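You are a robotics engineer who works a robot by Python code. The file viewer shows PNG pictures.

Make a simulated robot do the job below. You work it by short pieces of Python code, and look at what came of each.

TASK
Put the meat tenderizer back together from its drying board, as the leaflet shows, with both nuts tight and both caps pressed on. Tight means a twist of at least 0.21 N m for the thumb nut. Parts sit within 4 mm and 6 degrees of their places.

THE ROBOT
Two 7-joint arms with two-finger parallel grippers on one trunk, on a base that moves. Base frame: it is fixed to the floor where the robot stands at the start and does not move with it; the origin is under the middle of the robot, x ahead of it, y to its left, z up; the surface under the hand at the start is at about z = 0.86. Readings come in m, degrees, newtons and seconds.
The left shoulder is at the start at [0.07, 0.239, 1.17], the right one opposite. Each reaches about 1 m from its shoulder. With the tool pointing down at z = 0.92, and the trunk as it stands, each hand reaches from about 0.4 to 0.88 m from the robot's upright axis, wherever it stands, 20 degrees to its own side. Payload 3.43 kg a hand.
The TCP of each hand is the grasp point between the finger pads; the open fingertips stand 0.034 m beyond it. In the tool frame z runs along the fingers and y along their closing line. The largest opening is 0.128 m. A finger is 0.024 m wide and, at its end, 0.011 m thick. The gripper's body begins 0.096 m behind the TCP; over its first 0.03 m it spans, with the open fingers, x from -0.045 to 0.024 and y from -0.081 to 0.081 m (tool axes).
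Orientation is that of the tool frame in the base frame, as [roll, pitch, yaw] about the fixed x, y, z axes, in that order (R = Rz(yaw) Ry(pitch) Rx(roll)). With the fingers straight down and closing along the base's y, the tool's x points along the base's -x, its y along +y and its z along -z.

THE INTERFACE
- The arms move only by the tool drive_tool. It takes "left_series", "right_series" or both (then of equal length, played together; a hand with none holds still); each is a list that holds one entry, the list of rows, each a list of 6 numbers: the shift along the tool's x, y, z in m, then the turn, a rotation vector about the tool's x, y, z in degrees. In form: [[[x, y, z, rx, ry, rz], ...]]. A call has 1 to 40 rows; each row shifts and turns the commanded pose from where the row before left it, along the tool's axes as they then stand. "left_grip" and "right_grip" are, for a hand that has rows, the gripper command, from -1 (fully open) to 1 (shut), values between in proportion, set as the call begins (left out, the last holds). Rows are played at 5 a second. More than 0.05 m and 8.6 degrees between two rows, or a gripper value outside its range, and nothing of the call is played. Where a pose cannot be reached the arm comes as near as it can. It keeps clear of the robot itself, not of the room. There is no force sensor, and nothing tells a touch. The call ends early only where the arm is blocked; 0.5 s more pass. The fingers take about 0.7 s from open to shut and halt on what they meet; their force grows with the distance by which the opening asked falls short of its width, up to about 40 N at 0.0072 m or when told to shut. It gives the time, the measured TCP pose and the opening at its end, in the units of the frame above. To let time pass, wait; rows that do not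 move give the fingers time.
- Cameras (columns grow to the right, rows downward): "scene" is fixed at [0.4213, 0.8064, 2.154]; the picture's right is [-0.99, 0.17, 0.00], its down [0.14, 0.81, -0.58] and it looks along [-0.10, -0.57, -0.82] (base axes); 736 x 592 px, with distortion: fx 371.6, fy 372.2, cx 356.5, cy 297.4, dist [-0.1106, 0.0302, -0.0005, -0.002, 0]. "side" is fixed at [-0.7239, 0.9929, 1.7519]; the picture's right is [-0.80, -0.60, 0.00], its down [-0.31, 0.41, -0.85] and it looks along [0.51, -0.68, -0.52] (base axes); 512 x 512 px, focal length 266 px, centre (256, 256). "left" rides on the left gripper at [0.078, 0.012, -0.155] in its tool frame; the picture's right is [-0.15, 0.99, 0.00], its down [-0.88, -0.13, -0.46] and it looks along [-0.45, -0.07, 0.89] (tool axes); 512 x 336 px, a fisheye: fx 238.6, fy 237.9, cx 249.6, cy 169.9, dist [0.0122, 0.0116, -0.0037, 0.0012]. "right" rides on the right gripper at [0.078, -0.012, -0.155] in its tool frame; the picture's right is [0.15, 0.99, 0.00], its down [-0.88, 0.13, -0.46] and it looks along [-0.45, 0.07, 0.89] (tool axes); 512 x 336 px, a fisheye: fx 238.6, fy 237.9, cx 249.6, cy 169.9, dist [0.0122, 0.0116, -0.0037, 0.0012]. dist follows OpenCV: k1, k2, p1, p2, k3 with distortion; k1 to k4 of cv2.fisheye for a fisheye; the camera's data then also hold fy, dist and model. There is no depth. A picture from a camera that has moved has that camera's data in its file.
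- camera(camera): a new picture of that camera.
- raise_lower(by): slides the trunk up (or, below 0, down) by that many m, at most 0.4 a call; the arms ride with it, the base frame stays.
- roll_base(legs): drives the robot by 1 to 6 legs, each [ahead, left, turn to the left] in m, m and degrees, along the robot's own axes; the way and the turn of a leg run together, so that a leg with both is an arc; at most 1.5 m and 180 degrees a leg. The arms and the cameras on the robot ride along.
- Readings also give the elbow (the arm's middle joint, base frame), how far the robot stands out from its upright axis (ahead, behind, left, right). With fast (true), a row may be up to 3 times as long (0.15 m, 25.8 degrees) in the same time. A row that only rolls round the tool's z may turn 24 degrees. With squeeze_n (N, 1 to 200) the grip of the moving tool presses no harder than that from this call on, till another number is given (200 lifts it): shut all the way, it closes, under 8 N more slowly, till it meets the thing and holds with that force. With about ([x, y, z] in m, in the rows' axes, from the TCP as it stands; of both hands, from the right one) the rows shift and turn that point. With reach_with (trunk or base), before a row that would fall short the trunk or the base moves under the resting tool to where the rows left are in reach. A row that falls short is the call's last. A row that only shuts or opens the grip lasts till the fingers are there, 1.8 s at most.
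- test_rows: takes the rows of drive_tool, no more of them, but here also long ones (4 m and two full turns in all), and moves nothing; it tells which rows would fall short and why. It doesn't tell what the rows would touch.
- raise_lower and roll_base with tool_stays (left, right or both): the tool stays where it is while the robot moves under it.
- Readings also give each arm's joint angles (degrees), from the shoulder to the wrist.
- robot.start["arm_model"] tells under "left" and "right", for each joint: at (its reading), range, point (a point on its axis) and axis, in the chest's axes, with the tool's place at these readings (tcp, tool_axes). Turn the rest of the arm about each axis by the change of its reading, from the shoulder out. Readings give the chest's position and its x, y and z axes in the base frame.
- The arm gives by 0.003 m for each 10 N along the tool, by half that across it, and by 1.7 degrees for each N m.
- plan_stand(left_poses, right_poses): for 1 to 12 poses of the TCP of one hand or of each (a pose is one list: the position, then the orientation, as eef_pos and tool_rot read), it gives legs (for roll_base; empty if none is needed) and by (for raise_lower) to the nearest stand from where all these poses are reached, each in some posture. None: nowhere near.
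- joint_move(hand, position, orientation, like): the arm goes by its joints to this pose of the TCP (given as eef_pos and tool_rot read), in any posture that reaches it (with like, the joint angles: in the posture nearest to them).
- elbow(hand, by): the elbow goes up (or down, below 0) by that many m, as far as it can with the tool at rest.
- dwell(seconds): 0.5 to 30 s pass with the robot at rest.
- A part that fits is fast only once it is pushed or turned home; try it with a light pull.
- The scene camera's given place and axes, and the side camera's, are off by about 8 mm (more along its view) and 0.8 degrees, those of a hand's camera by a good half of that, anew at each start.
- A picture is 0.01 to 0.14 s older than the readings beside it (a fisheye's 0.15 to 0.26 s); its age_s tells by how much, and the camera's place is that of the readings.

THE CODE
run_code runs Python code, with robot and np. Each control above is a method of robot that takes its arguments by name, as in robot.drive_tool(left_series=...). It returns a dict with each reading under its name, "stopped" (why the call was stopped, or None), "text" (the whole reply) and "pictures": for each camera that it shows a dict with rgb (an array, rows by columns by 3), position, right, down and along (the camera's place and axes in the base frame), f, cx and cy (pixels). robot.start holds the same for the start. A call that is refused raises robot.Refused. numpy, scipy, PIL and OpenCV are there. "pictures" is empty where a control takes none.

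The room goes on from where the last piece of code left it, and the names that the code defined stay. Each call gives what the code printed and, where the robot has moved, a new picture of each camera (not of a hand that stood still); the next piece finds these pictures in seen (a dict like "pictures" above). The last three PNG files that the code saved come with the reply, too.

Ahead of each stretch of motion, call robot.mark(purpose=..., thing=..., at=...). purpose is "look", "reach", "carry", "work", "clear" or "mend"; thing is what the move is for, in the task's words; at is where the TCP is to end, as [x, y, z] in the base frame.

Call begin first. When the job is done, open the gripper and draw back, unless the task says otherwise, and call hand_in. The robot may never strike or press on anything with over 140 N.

Request:
begin()

```text
The code runs in /workdir/runs/start0.
t: 0.0
left_eef_pos: [0.3522, 0.4899, 1.0893]
left_tool_rot: [179.9, -0.1, -179.9]
left_gripper_width: 0.1279
left_joint angles: [20.9, 110.1, -7.3, 127.7, 113.6, -89.7, 32.7]
left_elbow: [0.0514, 0.6432, 1.3177]
right_eef_pos: [0.6429, 0.0258, 1.1755]
right_tool_rot: [-179.9, -0.1, 180.0]
right_gripper_width: 0.1281
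right_joint angles: [101.5, 4.6, -68.0, 68.6, 92.8, -115.3, 66.8]
right_elbow: [0.4871, -0.2452, 1.2687]
trunk travel left (down, up): [-0.65, 0.29]
robot x, y, heading: [0.002, 0.0026, 0.2]
stands out: [0.695, 0.299, 0.731, 0.324]
chest position: [0.0036, 0.0027, 1.1694]
chest axes: [[1.0, 0.0, -0.0033], [0.0, 1.0, -0.002], [0.0033, 0.002, 1.0]]
at 0 s; pictures: scene, right, left, side
```

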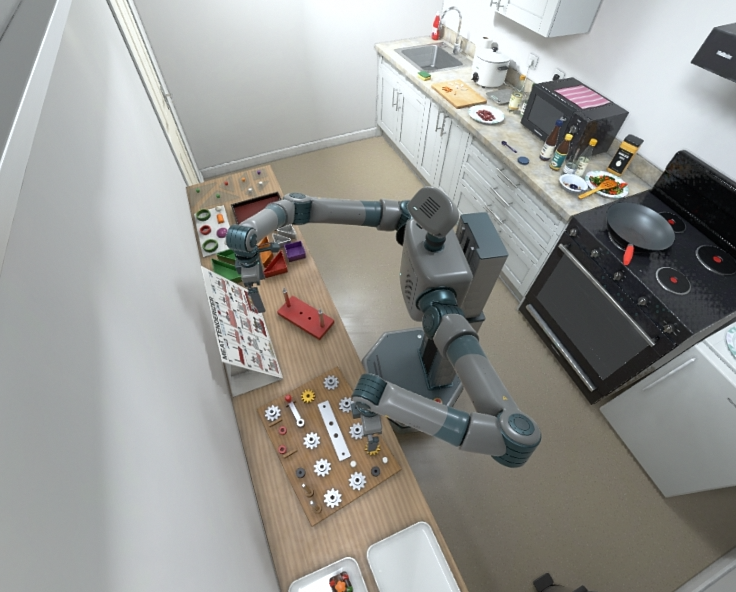

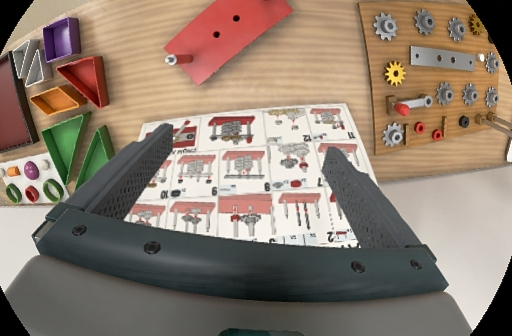

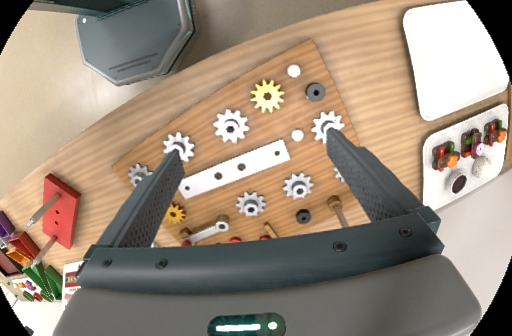

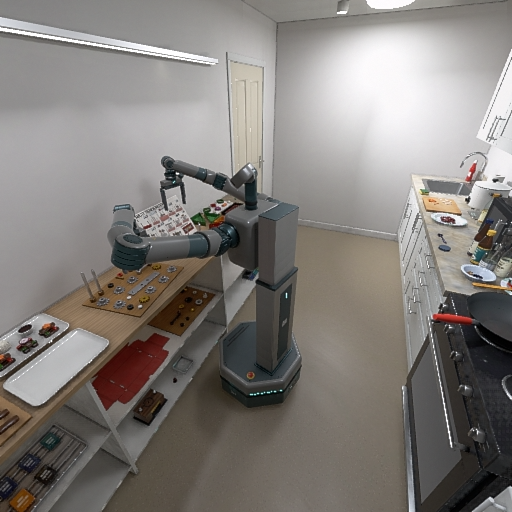

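```python
from PIL import Image
import cv2, os, json
print(os.getcwd(), os.listdir('.'))
S=robot.start
print(S.keys())
print(S['arm_model'])
P=S['pictures']
for k,v in P.items():
    print(k,{a:(b if a!='rgb' else b.shape) for a,b in v.items()})
def crop(img,box,s,name,rot=0):
    im=Image.fromarray(img).crop(box); im=im.resize((int(im.width*s),int(im.height*s)),Image.LANCZOS)
    if rot: im=im.rotate(rot,expand=True)
    im.save(name)
crop(P['scene']['rgb'],(180,250,430,540),4,'a.png')
crop(P['right']['rgb'],(100,90,400,260),4,'b.png',180)
crop(P['left']['rgb'],(0,0,512,336),3,'c.png',0)
```

```text
/workdir/runs/start0 ['now.json', '.link', '.new', '.mark', '.shown', 'printed.txt', 'pics']
dict_keys(['stopped', 'text', 't', 'left_eef_pos', 'left_tool_rot', 'left_gripper_width', 'left_joint angles', 'left_elbow', 'right_eef_pos', 'right_tool_rot', 'right_gripper_width', 'right_joint angles', 'right_elbow', 'trunk travel left (down, up)', 'robot x, y, heading', 'stands out', 'chest position', 'chest axes', 'pictures', 'arm_model'])
{'left': {'at': [20.91, 110.13, -7.27, 127.72, 113.63, -89.67, 32.69], 'range': [[-66.0, 170.0], [-23.0, 147.0], [-147.0, 147.0], [2.0, 144.0], [-164.0, 164.0], [-115.0, 115.0], [-172.0, 172.0]], 'point': [[0.0662, 0.1609, 0.0009], [0.0661, 0.237, 0.0011], [0.0502, 0.3576, 0.0426], [0.0447, 0.6404, 0.1475], [0.1515, 0.6073, 0.1604], [0.3441, 0.4837, 0.1598], [0.3444, 0.4839, 0.1048]], 'axis': [[0.0, -1.0, -0.002], [0.933, -0.0007, 0.3599], [0.1239, -0.9382, -0.323], [0.2171, 0.3433, -0.9138], [-0.8417, 0.54, 0.0029], [-0.54, -0.8416, -0.0057], [-0.0055, -0.0032, 1.0]], 'slides': [False, False, False, False, False, False, False], 'tcp': [0.3454, 0.4845, -0.0762], 'tool_axes': [[-1.0, -0.0001, -0.0055], [-0.0001, 1.0, 0.0032], [0.0055, 0.0032,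 -1.0]]}, 'right': {'at': [101.54, 4.59, -68.0, 68.58, 92.82, -115.26, 66.84], 'range': [[-66.0, 170.0], [-23.0, 147.0], [-147.0, 147.0], [2.0, 144.0], [-164.0, 164.0], [-115.0, 115.0], [-172.0, 172.0]], 'point': [[0.0662, -0.1657, 0.0002], [0.0662, -0.2418, 0.0001], [0.1916, -0.2522, 0.0261], [0.4842, -0.2462, 0.0993], [0.5519, -0.1702, 0.1473], [0.6328, 0.0198, 0.246], [0.6331, 0.02, 0.191]], 'axis': [[0.0, -1.0, -0.002], [0.2032, 0.002, -0.9791], [0.976, -0.0804, 0.2024], [-0.2178, -0.3752, 0.901], [0.3533, 0.8302, 0.4312], [0.9194, -0.3933, 0.0039], [0.0055, 0.0029, -1.0]], 'slides': [False, False, False, False, False, False, False], 'tcp': [0.6341, 0.0205, 0.01], 'tool_axes': [[-1.0, 0.0, -0.0055], [0.0, 1.0, 0.0029], [0.0055, 0.0029, -1.0]]}}
scene {'position': array([0.4213, 0.8064, 2.154 ]), 'right': array([-0.9863,  0.1652,  0.    ]), 'down': array([ 0.1351,  0.8068, -0.5751]), 'along': array([-0.095 , -0.5672, -0.8181]), 'f': 371.6, 'cx': 356.5, 'cy': 297.4, 'fy': 372.2, 'dist': array([-0.1106,  0.0302, -0.0005, -0.002 ,  0.    ]), 'model': 'radial', 'age_s': 0.065, 'rgb': (592, 736, 3)}
right {'position': array([0.5654, 0.0148, 1.3306]), 'right': array([-1.471e-01,  9.891e-01,  7.000e-04]), 'down': array([0.8813, 0.1308, 0.4541]), 'along': array([ 0.4492,  0.0674, -0.8909]), 'f': 238.6, 'cx': 249.6, 'cy': 169.9, 'fy': 237.9, 'dist': array([ 0.0122,  0.0116, -0.0037,  0.0012]), 'model': 'fisheye', 'age_s': 0.225, 'rgb': (336, 512, 3)}
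left {'position': array([0.2762, 0.5001, 1.2437]), 'right': array([ 0.1472,  0.9891, -0.0022]), 'down': array([ 0.8807, -0.1301,  0.4553]), 'along': array([ 0.4501, -0.069 , -0.8903]), 'f': 238.6, 'cx': 249.6, 'cy': 169.9, 'fy': 237.9, 'dist': array([ 0.0122,  0.0116, -0.0037,  0.0012]), 'model': 'fisheye', 'age_s': 0.249, 'rgb': (336, 512, 3)}
side {'position': array([-0.7239,  0.9929,  1.7519]), 'right': array([-0.7995, -0.6006,  0.    ]), 'down': array([-0.3117,  0.415 , -0.8548]), 'along': array([ 0.5134, -0.6834, -0.519 ]), 'f': 265.8, 'cx': 256.0, 'cy': 256.0, 'age_s': 0.093, 'rgb': (512, 512, 3)}
at 0 s; pictures: a.png, b.png, c.png
```

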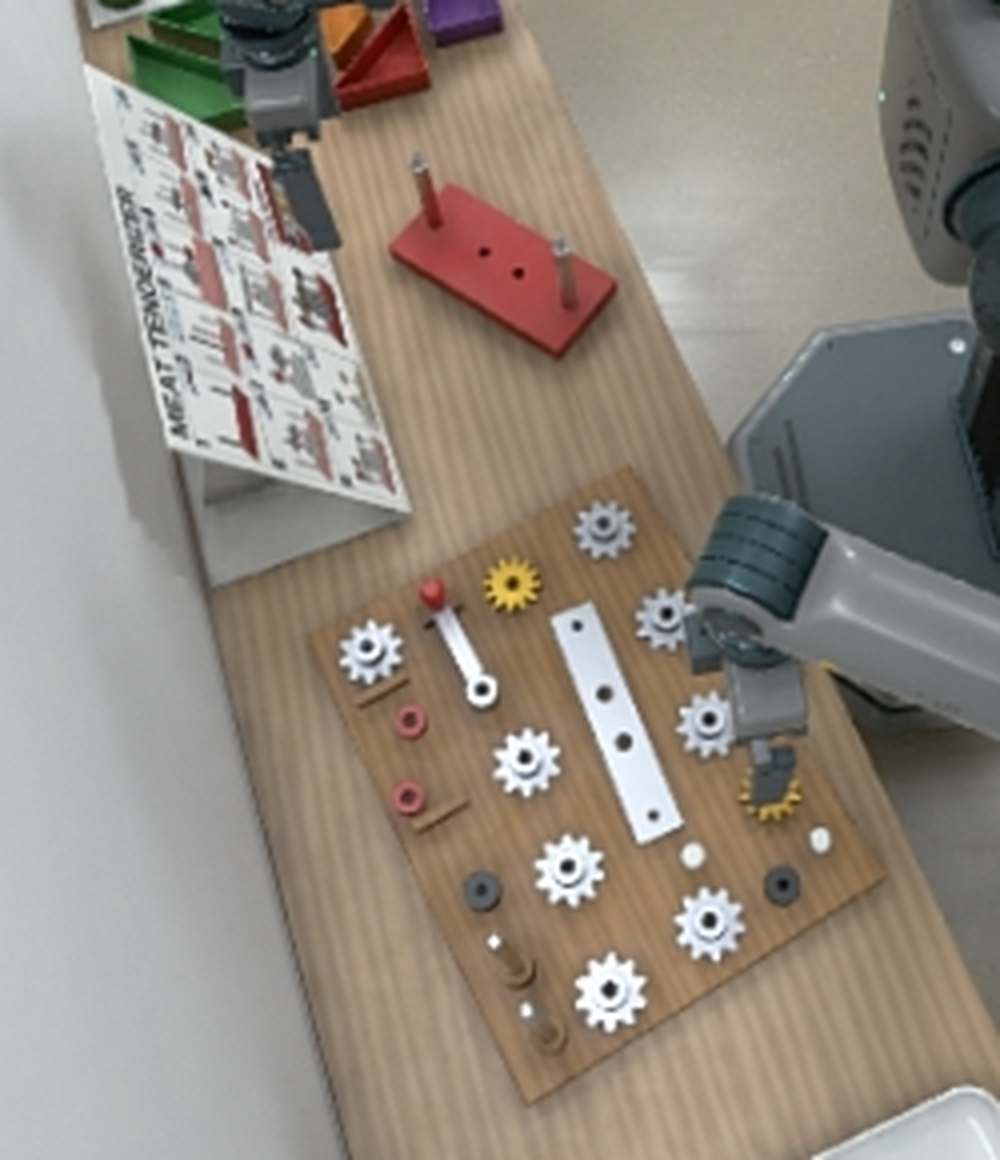

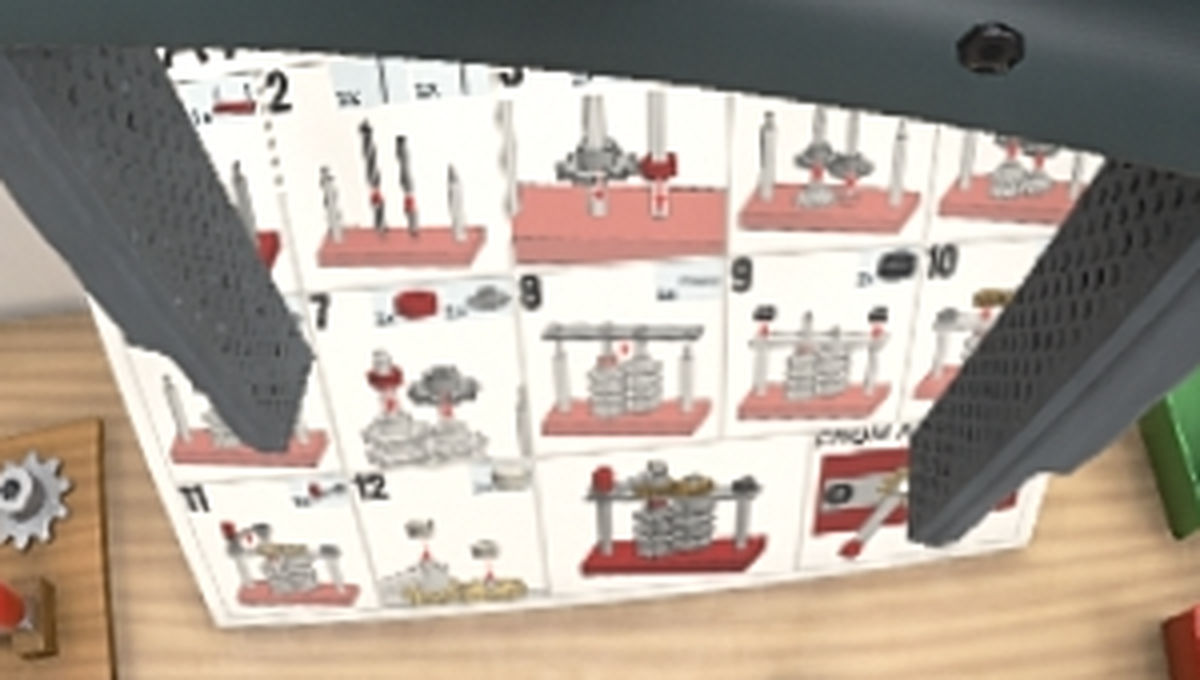

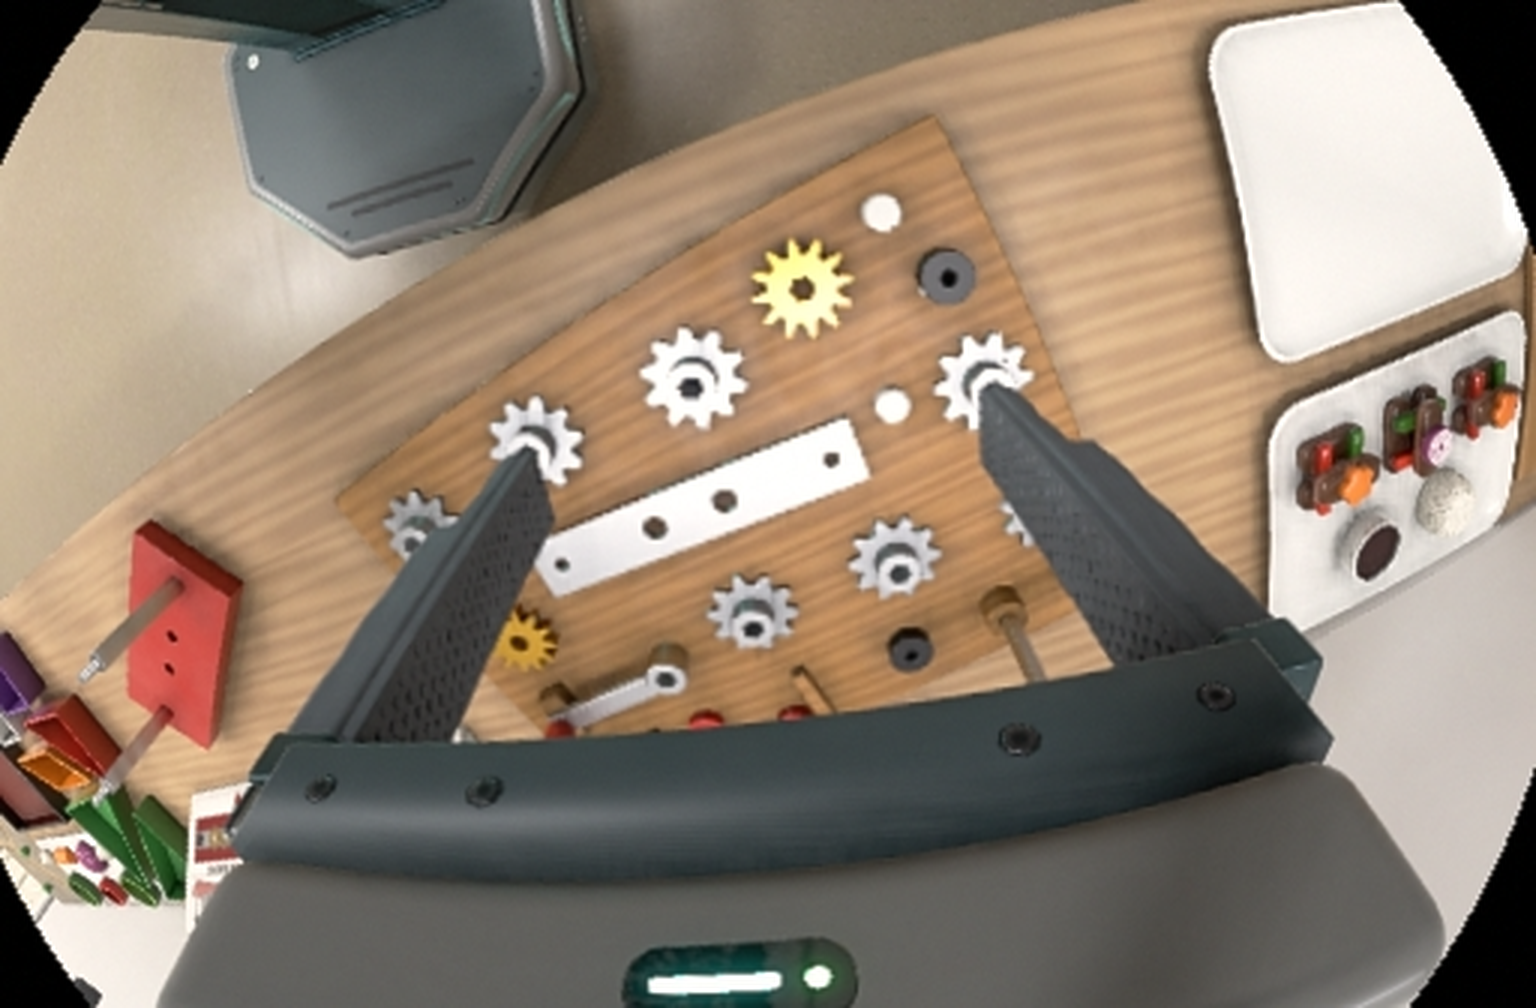

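```python
from scipy.spatial.transform import Rotation as Rot
def Rc(c): 
    R=np.stack([c['right'],c['down'],c['along']],1).astype(float)
    u,s,vt=np.linalg.svd(R); return u@vt
def proj(c,X):
    X=np.asarray(X,float); sh=X.shape[:-1]
    p=(X.reshape(-1,3)-c['position'])@Rc(c)
    fx=c['f'];fy=c.get('fy',fx); m=c.get('model')
    if m=='fisheye':
        r=np.hypot(p[:,0],p[:,1])+1e-12; th=np.arctan2(r,p[:,2]); k=c['dist']
        td=th*(1+k[0]*th**2+k[1]*th**4+k[2]*th**6+k[3]*th**8)
        x=p[:,0]/r*td;y=p[:,1]/r*td
    else:
        x=p[:,0]/p[:,2];y=p[:,1]/p[:,2]
        if m=='radial':
            k1,k2,p1,p2,k3=c['dist']; r2=x*x+y*y; g=1+k1*r2+k2*r2**2+k3*r2**3
            x,y=x*g+2*p1*x*y+p2*(r2+2*x*x), y*g+p1*(r2+2*y*y)+2*p2*x*y
    return np.stack([fx*x+c['cx'],fy*y+c['cy']],-1).reshape(sh+(2,))
def ray(c,uv):
    uv=np.asarray(uv,float); sh=uv.shape[:-1]; uv=uv.reshape(-1,2)
    fx=c['f'];fy=c.get('fy',fx); m=c.get('model')
    x=(uv[:,0]-c['cx'])/fx;y=(uv[:,1]-c['cy'])/fy
    if m=='fisheye':
        td=np.hypot(x,y)+1e-12; th=td.copy(); k=c['dist']
        for i in range(20): th=td/(1+k[0]*th**2+k[1]*th**4+k[2]*th**6+k[3]*th**8)
        d=np.stack([x/td*np.sin(th),y/td*np.sin(th),np.cos(th)],-1)
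    else:
        if m=='radial':
            k1,k2,p1,p2,k3=c['dist']; x0,y0=x.copy(),y.copy()
            for i in range(30):
                r2=x*x+y*y; g=1+k1*r2+k2*r2**2+k3*r2**3
                x,y=(x0-2*p1*x*y-p2*(r2+2*x*x))/g,(y0-p1*(r2+2*y*y)-2*p2*x*y)/g
        d=np.stack([x,y,np.ones_like(x)],-1); d/=np.linalg.norm(d,axis=1)[:,None]
    return (d@Rc(c).T).reshape(sh+(3,))
def onz(c,uv,z):
    d=ray(c,uv); t=(z-c['position'][2])/d[...,2]
    return c['position']+d*t[...,None]
def tri(obs):
    A=np.zeros((3,3));b=np.zeros(3)
    for c,uv in obs:
        d=ray(c,uv);M=np.eye(3)-np.outer(d,d);A+=M;b+=M@c['position']
    X=np.linalg.solve(A,b)
    return X,[np.round(proj(c,X)-uv,1) for c,uv in obs]
def warp(c,X):
    uv=proj(c,X).astype(np.float32)
    return cv2.remap(c['rgb'],uv[...,0],uv[...,1],cv2.INTER_CUBIC)
def top(c,x0,x1,y0,y1,z,res,name=None,grid=0.05):
    # picture: up = +x, left = +y
    xs=np.arange(x1,x0,-res);ys=np.arange(y1,y0,-res)
    X=np.stack(np.broadcast_arrays(xs[:,None],ys[None,:],z),-1)
    im=warp(c,X).copy()
    if grid:
        for x in np.arange(np.ceil(x0/grid)*grid,x1,grid):
            r=int(round((x1-x)/res)); cv2.line(im,(0,r),(12,r),(0,0,255),1); cv2.putText(im,'%.3f'%x,(14,r+4),0,0.4,(0,0,255),1)
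            for y in np.arange(np.ceil(y0/grid)*grid,y1,grid):
                cv2.drawMarker(im,(int(round((y1-y)/res)),r),(0,0,255),cv2.MARKER_CROSS,5,1)
        for y in np.arange(np.ceil(y0/grid)*grid,y1,grid):
            r=int(round((y1-y)/res)); cv2.line(im,(r,0),(r,12),(0,0,255),1); cv2.putText(im,'%.2f'%y,(r-14,24),0,0.4,(0,0,255),1)
    if name: Image.fromarray(im).save(name)
    return im
top(P['scene'],0.15,0.95,-0.3,0.85,0.86,0.0008,'a.png');
top(P['left'],0.15,0.95,-0.3,0.85,0.86,0.0008,'b.png');
top(P['right'],0.15,0.95,-0.3,0.85,0.86,0.0008,'c.png');
```

```text
at 0 s; pictures: a.png, b.png, c.png
```

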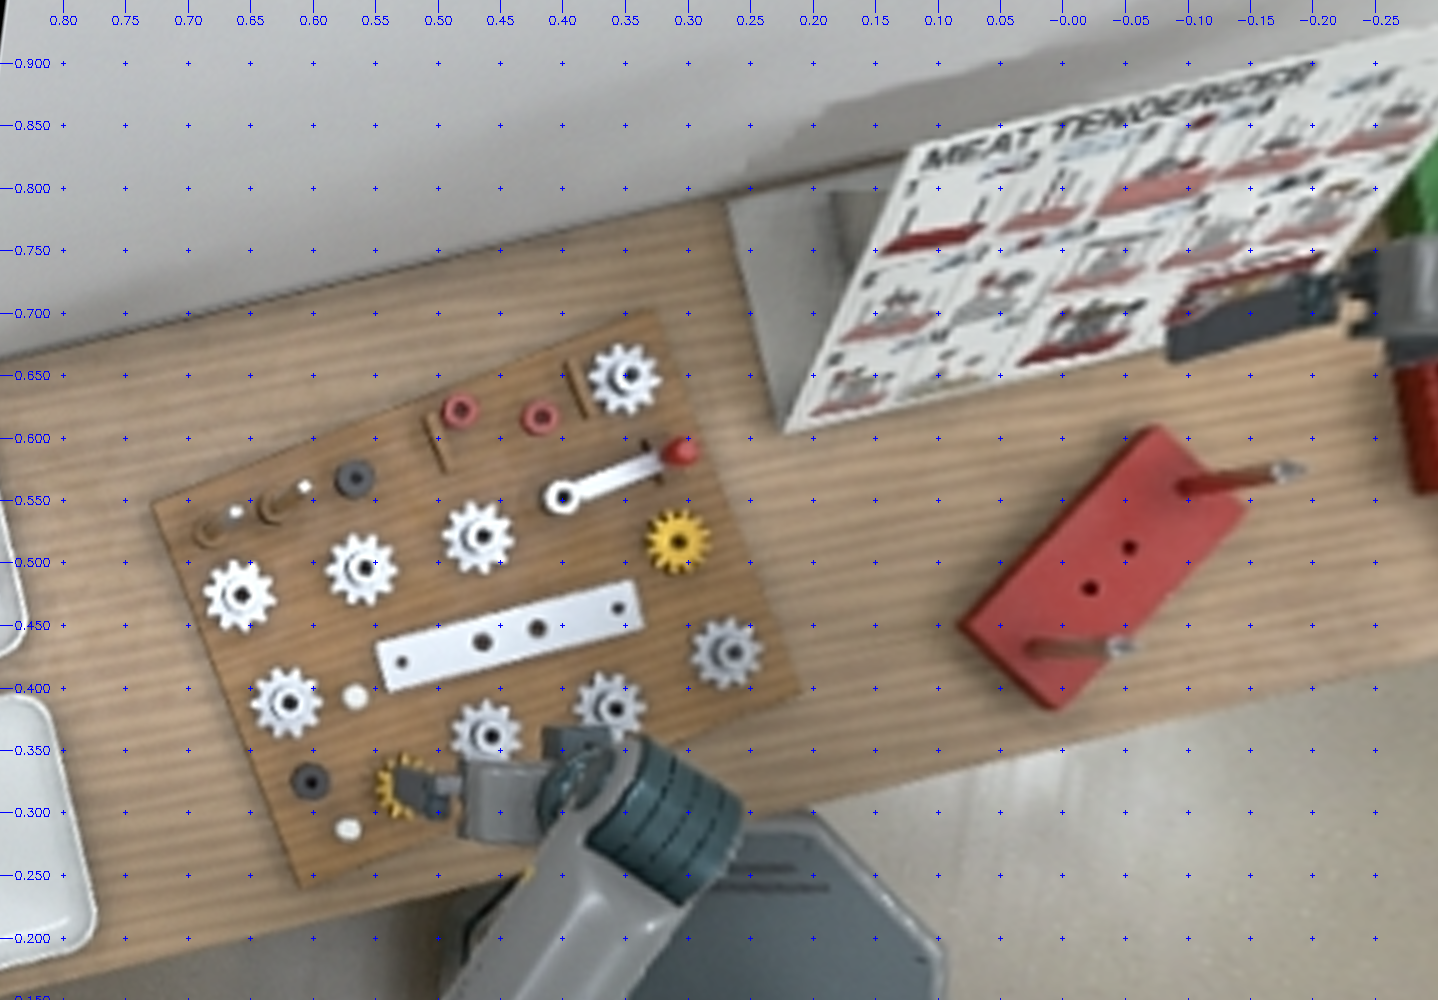

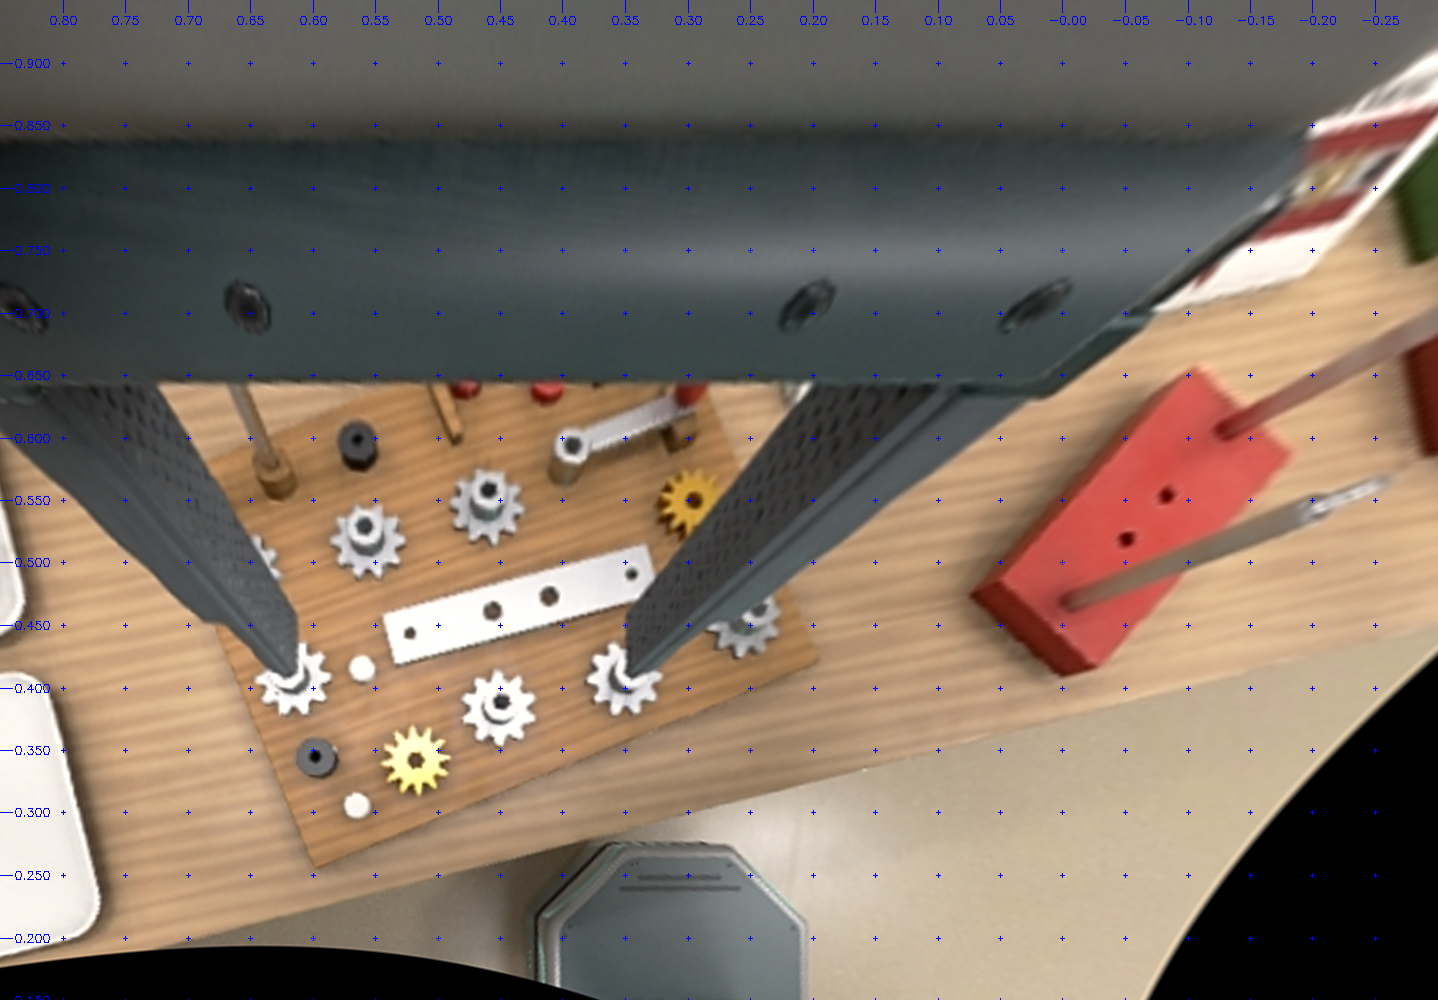

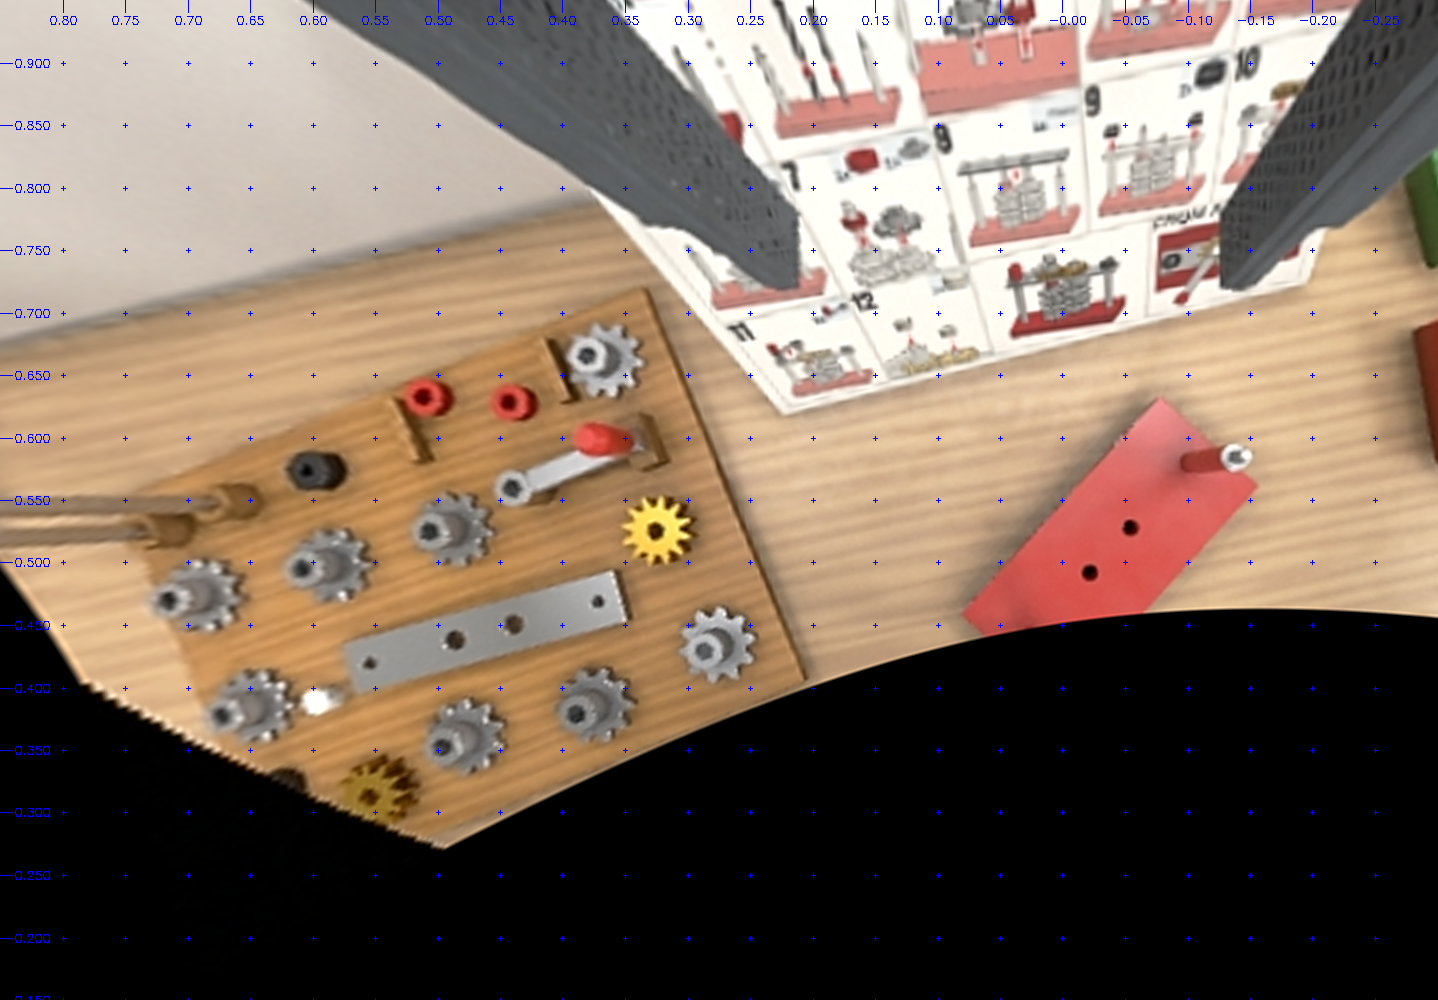

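```python
crop(P['side']['rgb'],(70,170,240,340),6,'a.png')
crop(P['scene']['rgb'],(190,255,350,400),7,'b.png')
```

```text
at 0 s; pictures: a.png, b.png
```

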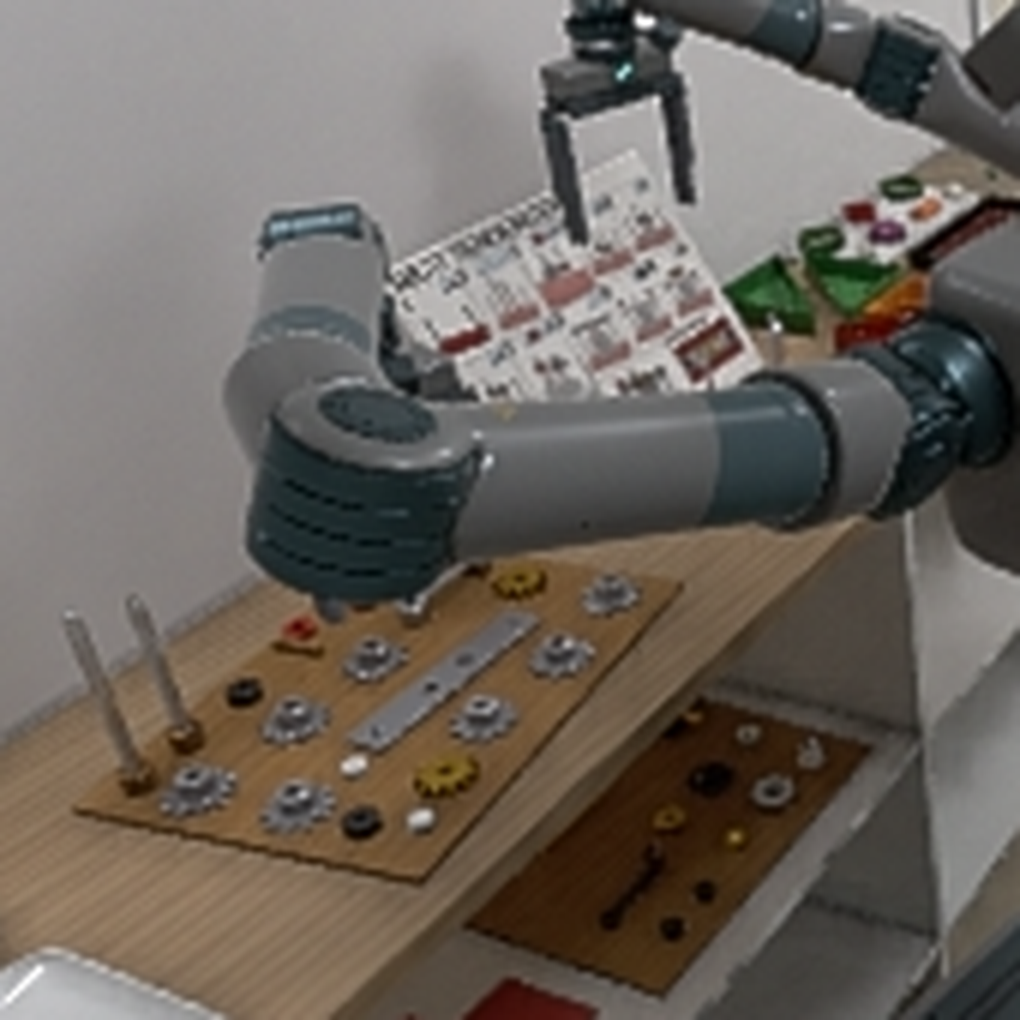

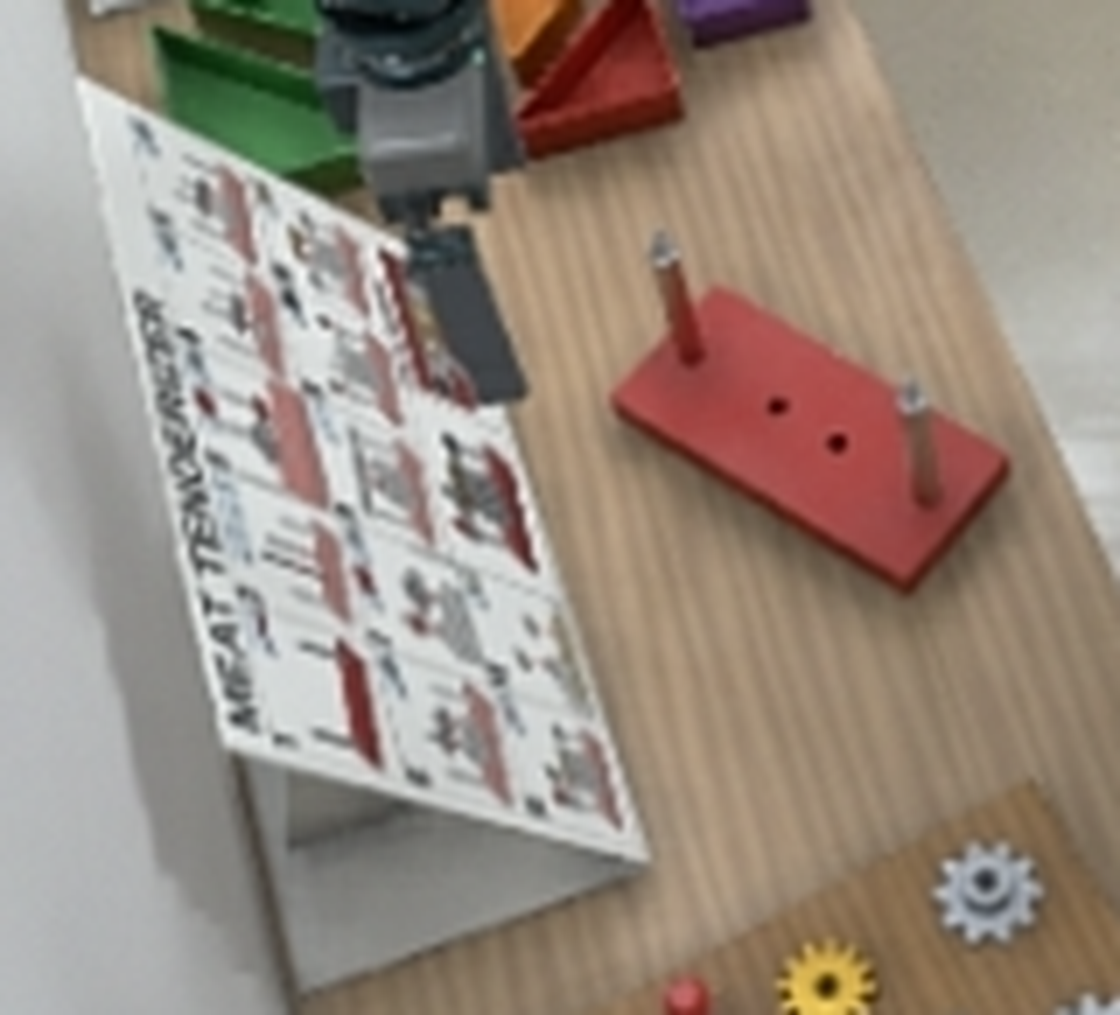

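```python
sc=lambda x,y:np.array([190+x/7-.5,255+y/7-.5]); sd=lambda x,y:np.array([70+x/6-.5,170+y/6-.5])
s4=lambda x,y:np.array([180+x/4-.5,250+y/4-.5])
print('TR',tri([(P['scene'],sc(78,76)),(P['side'],sd(634,148))]))
print('BL',onz(P['scene'],sc(650,862),0.86))
print('post R tip',tri([(P['scene'],sc(660,238)),(P['side'],sd(775,312))]))
print('shaft far-left tip',tri([(P['scene'],s4(526,1010)),(P['side'],sd(70,615))]))
print('shaft 2 tip',tri([(P['scene'],s4(494,942)),(P['side'],sd(133,597))]))
print('board corner',tri([(P['scene'],s4(530,1103)),(P['side'],sd(73,808))]))
print('board corner',tri([(P['scene'],s4(886,877)),(P['side'],sd(421,878))]))
print('board corner',tri([(P['scene'],s4(629,464)),(P['side'],sd(683,581))]))
for z in (1.05,1.1,1.15): print(onz(P['scene'],sc(222,748),z))
```

```text
TR (array([ 0.83185294, -0.12459464,  1.14965828]), [array([ 0.2, -0.9]), array([-0.3,  0.3])])
BL [0.60344837 0.22348977 0.86      ]
post R tip (array([ 0.55216946, -0.06648481,  1.03209437]), [array([ 0.4, -2.1]), array([-0.9,  0.8])])
shaft far-left tip (array([0.52208666, 0.677306  , 1.05556594]), [array([ 0.2, -2.3]), array([-1.4,  0.6])])
shaft 2 tip (array([0.54095464, 0.62766246, 1.03715868]), [array([ 0.2, -2.5]), array([-1.4,  0.6])])
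board corner (array([0.54204422, 0.72287083, 0.88308953]), [array([ 0.2, -2.3]), array([-1.4,  0.6])])
board corner (array([0.24114123, 0.60474022, 0.88663631]), [array([ 0.1, -3.1]), array([-2. ,  1.2])])
board corner (array([0.39559912, 0.21632764, 0.89212098]), [array([ 0.2, -1.5]), array([-0.8,  0.6])])
[0.77380893 0.22078406 1.05      ]
[0.75784385 0.24730652 1.1       ]
[0.74187877 0.27382898 1.15      ]
at 0 s; pictures: none, as the robot has not moved
```

```python
def eul(r): return Rot.from_euler('xyz',r,degrees=True).as_matrix()
def toeul(R): return Rot.from_matrix(R).as_euler('xyz',degrees=True)
def Rz(a): return Rot.from_euler('z',a,degrees=True).as_matrix()
def Ry(a): return Rot.from_euler('y',a,degrees=True).as_matrix()
def Rx(a): return Rot.from_euler('x',a,degrees=True).as_matrix()
RD=np.diag([-1.,1,-1])
def Rt(yaw,pitch=0,roll=0):  # yaw about base z from the start pose; pitch: fingers tilt ahead
    return Rz(yaw)@Ry(-pitch)@Rx(roll)@RD
last=dict(S)
def meas(h,r=None):
    r=r or last
    return np.array(r[h+'_eef_pos'],float),eul(r[h+'_tool_rot'])
cmd={h:meas(h) for h in('left','right')}
CAM={}
for h in('left','right'):
    p,R=meas(h); c=P[h]
    CAM[h]=(R.T@(c['position']-p),R.T@Rc(c))
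    print(h,CAM[h])
def camat(h,p,R,base=None):
    c=dict(base or P[h]); t,Q=CAM[h]; M=R@Q
    c.update(position=p+R@t,right=M[:,0],down=M[:,1],along=M[:,2]); return c
def plan(p0,R0,wps,v=0.04,w=7.0,rnd=0.03,ease=1.5,n=None):
    # wps: list of (p,R); corners rounded; returns list of poses, one per row
    ps=[np.array(p0,float)]+[np.array(a,float) for a,b in wps]; Rs=[R0]+[b for a,b in wps]
    seg=[]
    for i in range(len(ps)-1):
        rv=Rot.from_matrix(Rs[i].T@Rs[i+1]).as_rotvec()
        seg.append(max(np.linalg.norm(ps[i+1]-ps[i])/v,np.degrees(np.linalg.norm(rv))/w,1e-6))
    T=np.r_[0,np.cumsum(seg)]
    def lin(s):
        i=min(max(np.searchsorted(T,s)-1,0),len(seg)-1); a=(s-T[i])/seg[i]
        rv=Rot.from_matrix(Rs[i].T@Rs[i+1]).as_rotvec()
        return ps[i]+(ps[i+1]-ps[i])*a, Rs[i]@Rot.from_rotvec(rv*a).as_matrix()
    def at(s):
        for i in range(1,len(ps)-1):
            d=min(rnd/v,seg[i-1]/2,seg[i]/2)
            if d>1e-6 and abs(s-T[i])<d:
                a=(s-T[i]+d)/(2*d); pa,Ra=lin(T[i]-d); pb,Rb=lin(T[i]+d)
                ra=Rot.from_matrix(Rs[i].T@Ra).as_rotvec(); rb=Rot.from_matrix(Rs[i].T@Rb).as_rotvec()
                return (1-a)**2*pa+2*a*(1-a)*ps[i]+a*a*pb, Rs[i]@Rot.from_rotvec((1-a)**2*ra+a*a*rb).as_matrix()
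        return lin(s)
    L=T[-1]; N=n or max(1,int(np.ceil(L+min(ease,np.sqrt(L*ease)))))
    tt=np.linspace(0,N,N*20+1); e=max(min(ease,N/2),1e-6)
    vel=np.clip(np.minimum(tt,N-tt)/e,0,1); ss=np.r_[0,np.cumsum((vel[1:]+vel[:-1])/2)]; ss=ss/ss[-1]*L
    return [at(ss[k*20]) for k in range(1,N+1)]
def torows(p,R,poses):
    rows=[]
    for q,Q in poses:
        rows.append([float(x) for x in np.r_[R.T@(q-p),Rot.from_matrix(R.T@Q).as_rotvec(degrees=True)]]); p,R=q,Q
    return rows
def show(r,hs=('left','right')):
    for h in hs:
        p,R=meas(h,r); e=Rot.from_matrix(R@cmd[h][1].T).as_rotvec(degrees=True)
        print(h,'t',r['t'],'p',np.round(p,4),'err mm',np.round((p-cmd[h][0])*1000,1),'rot err',np.round(e,1),'w',r[h+'_gripper_width'],'q',r[h+'_joint angles'])
    if r['stopped']: print('STOPPED',r['stopped'],r['text'])
def play(left=None,right=None,lg=None,rg=None,quiet=False,**kw):
    global last
    a={}; n=max(len(left or []),len(right or []))
    for h,ps,g in(('left',left,lg),('right',right,rg)):
        if ps:
            ps=list(ps)+[ps[-1]]*(n-len(ps))
            a[h+'_series']=[torows(*cmd[h],ps)]
            if g is not None: a[h+'_grip']=float(g)
    r=robot.drive_tool(**a,**kw); last=r
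    for h,ps in(('left',left),('right',right)):
        if ps: cmd[h]=(np.array(ps[-1][0]),ps[-1][1]) if not r['stopped'] else meas(h)
    if not quiet or r['stopped']: show(r,[h for h,ps in(('left',left),('right',right)) if ps])
    return r
def pl(h,wps,**k): return plan(*cmd[h],wps,**k)
def test(h,poses):
    r=robot.test_rows(**{h+'_series':[torows(*cmd[h],poses)]}); print(r['text'])
LF=np.array([[0.612,0.222,0.862],[0.712,-0.188,0.862],[0.835,-0.135,1.15],[0.74,0.265,1.15]])
def preview(h,p,R,name):
    c=camat(h,p,R); im=P[h]['rgb'].copy()
    for a in np.linspace(0,1,6):
        pts=[(1-b)*((1-a)*LF[0]+a*LF[1])+b*((1-a)*LF[3]+a*LF[2]) for b in np.linspace(0,1,20)]
        cv2.polylines(im,[proj(c,pts).astype(np.int32)],False,(0,255,0))
    for b in (0,.3,.6,.9,1):
        pts=[(1-b)*((1-a)*LF[0]+a*LF[1])+b*((1-a)*LF[3]+a*LF[2]) for a in np.linspace(0,1,20)]
        cv2.polylines(im,[proj(c,pts).astype(np.int32)],False,(0,255,0))
    Image.fromarray(im).resize((1024,672)).save(name)
R1=Rt(13,72); C1=np.array([0.48,-0.01,1.15]); p1=C1-R1@CAM['right'][0]
R2=Rt(13,50); C2=np.array([0.46,-0.02,1.14]); p2=C2-R2@CAM['right'][0]
print(p1,p2)
preview('right',p1,R1,'a.png');preview('right',p2,R2,'b.png')
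test('right',pl('right',[(p1,R1)]))
test('right',pl('right',[(p2,R2)]))
```

```text
left (array([ 0.07625144,  0.01060186, -0.15424888]), array([[-0.14895771, -0.87973605, -0.4515264 ],
       [ 0.98883675, -0.13082581, -0.07131959],
       [ 0.00367111, -0.4571095 ,  0.88940285]]))
right (array([ 0.07777058, -0.01127045, -0.15494507]), array([[ 0.14711938, -0.8804766 , -0.45068487],
       [ 0.98911642,  0.12997329,  0.06896117],
       [-0.0021417 , -0.45592533,  0.89001545]]))
[0.64446583 0.03953684 1.17608356] [0.62182609 0.0289274  1.09997895]
every row is in reach
every row is in reach
at 0 s; pictures: scene, side, a.png, b.png
```

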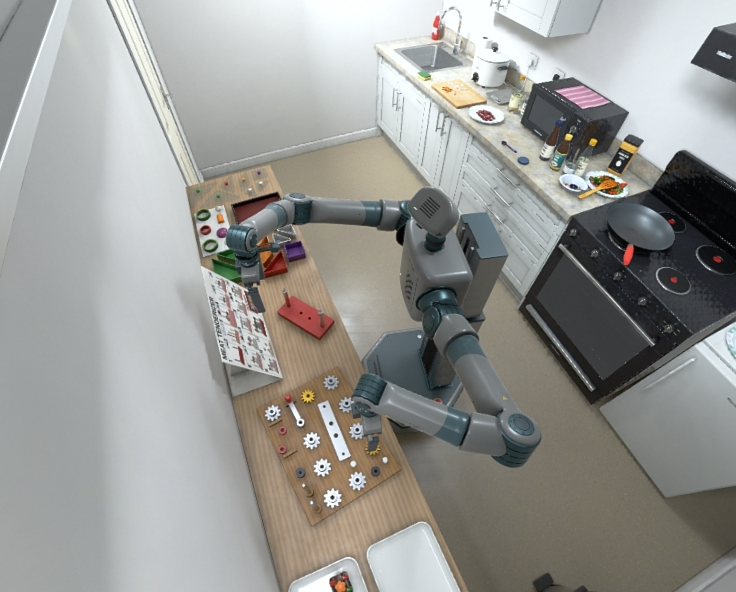

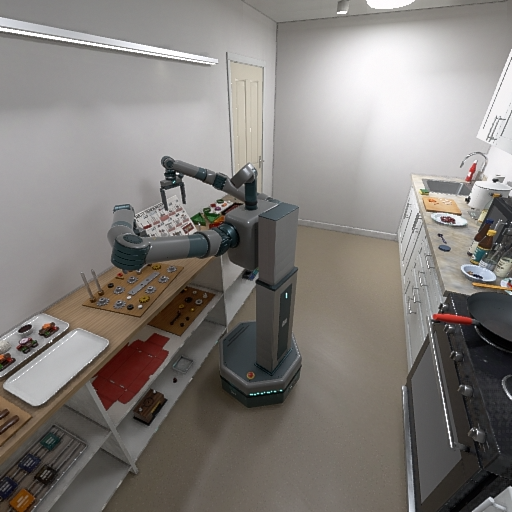

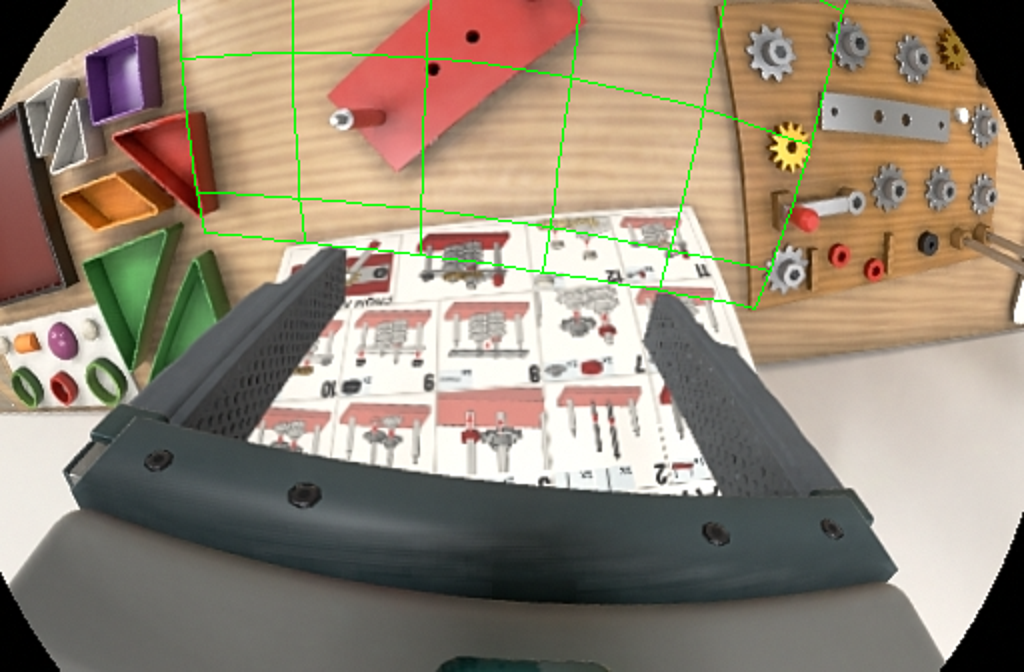

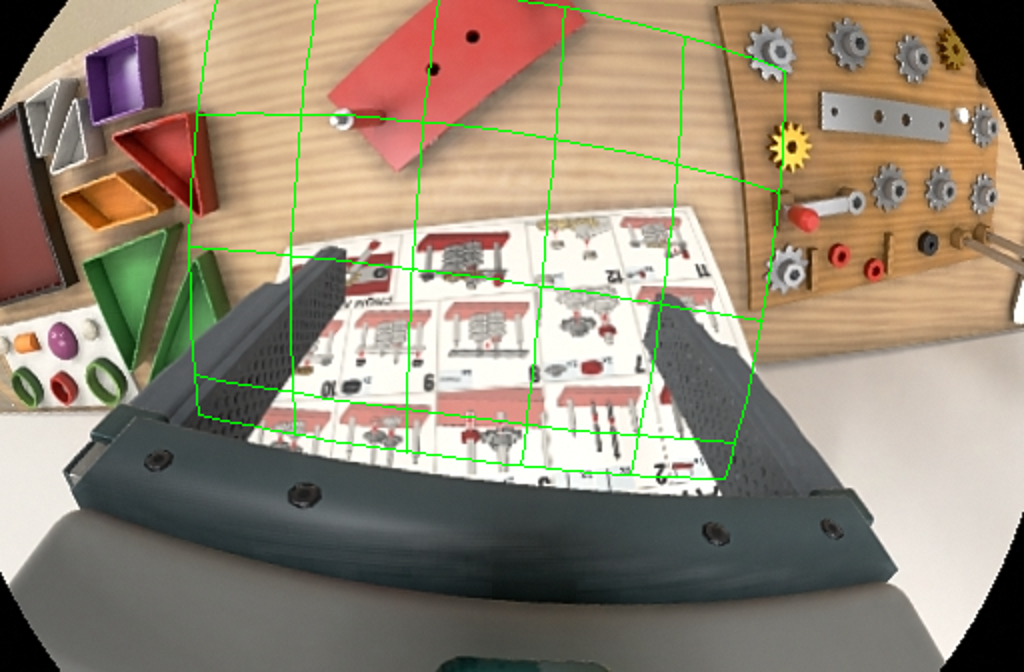

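```python
R1=Rt(13,68); C1=np.array([0.505,-0.005,1.155]); p1=C1-R1@CAM['right'][0]
robot.mark(purpose='look',thing='leaflet',at=list(p1))
r=play(right=pl('right',[(p1,R1)]))
LOG=[]
def snap(h,tag=''):
    r=robot.camera(camera=h); c=dict(r['pictures'][h]); c['tag']=tag; c['h']=h
    if h in('left','right'):
        c['tp'],c['tR']=meas(h,r); c['cp'],c['cR']=cmd[h]; c['w']=r[h+'_gripper_width']; c['q']=r[h+'_joint angles']
    c['r']={k:v for k,v in r.items() if k!='pictures'}
    c['i']=len(LOG); LOG.append(c); return c
c=snap('right','leaflet1')
def leaf(c,name,a0=-.05,a1=1.05,b0=-.05,b1=1.05,W=1700):
    a=np.linspace(a0,a1,W)[None,:,None]; b=np.linspace(b1,b0,int(W*(b1-b0)/(a1-a0)*0.32/0.42))[:,None,None]
    X=(1-b)*((1-a)*LF[0]+a*LF[1])+b*((1-a)*LF[3]+a*LF[2]); Image.fromarray(warp(c,X)).save(name)
leaf(c,'a.png',b0=0.25)
print(c['r'])
```

```text
right t 3.6 p [0.6684 0.042  1.169 ] err mm [-2.4 -2.9 -0.1] rot err [-0.2 -0.  -0.2] w 0.1281 q [102.6, 18.7, -89.5, 118.4, 34.4, -86.3, 90.2]
Traceback (most recent call last):
  File "code6", line 12, in <module>
    c=snap('right','leaflet1')
  File "code6", line 9, in snap
    c['tp'],c['tR']=meas(h,r); c['cp'],c['cR']=cmd[h]; c['w']=r[h+'_gripper_width']; c['q']=r[h+'_joint angles']
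                    ~~~~^^^^^
  File "code5", line 13, in meas
    return np.array(r[h+'_eef_pos'],float),eul(r[h+'_tool_rot'])
                    ~^^^^^^^^^^^^^^
KeyError: 'right_eef_pos'
at 4 s; pictures: scene, right, side
```

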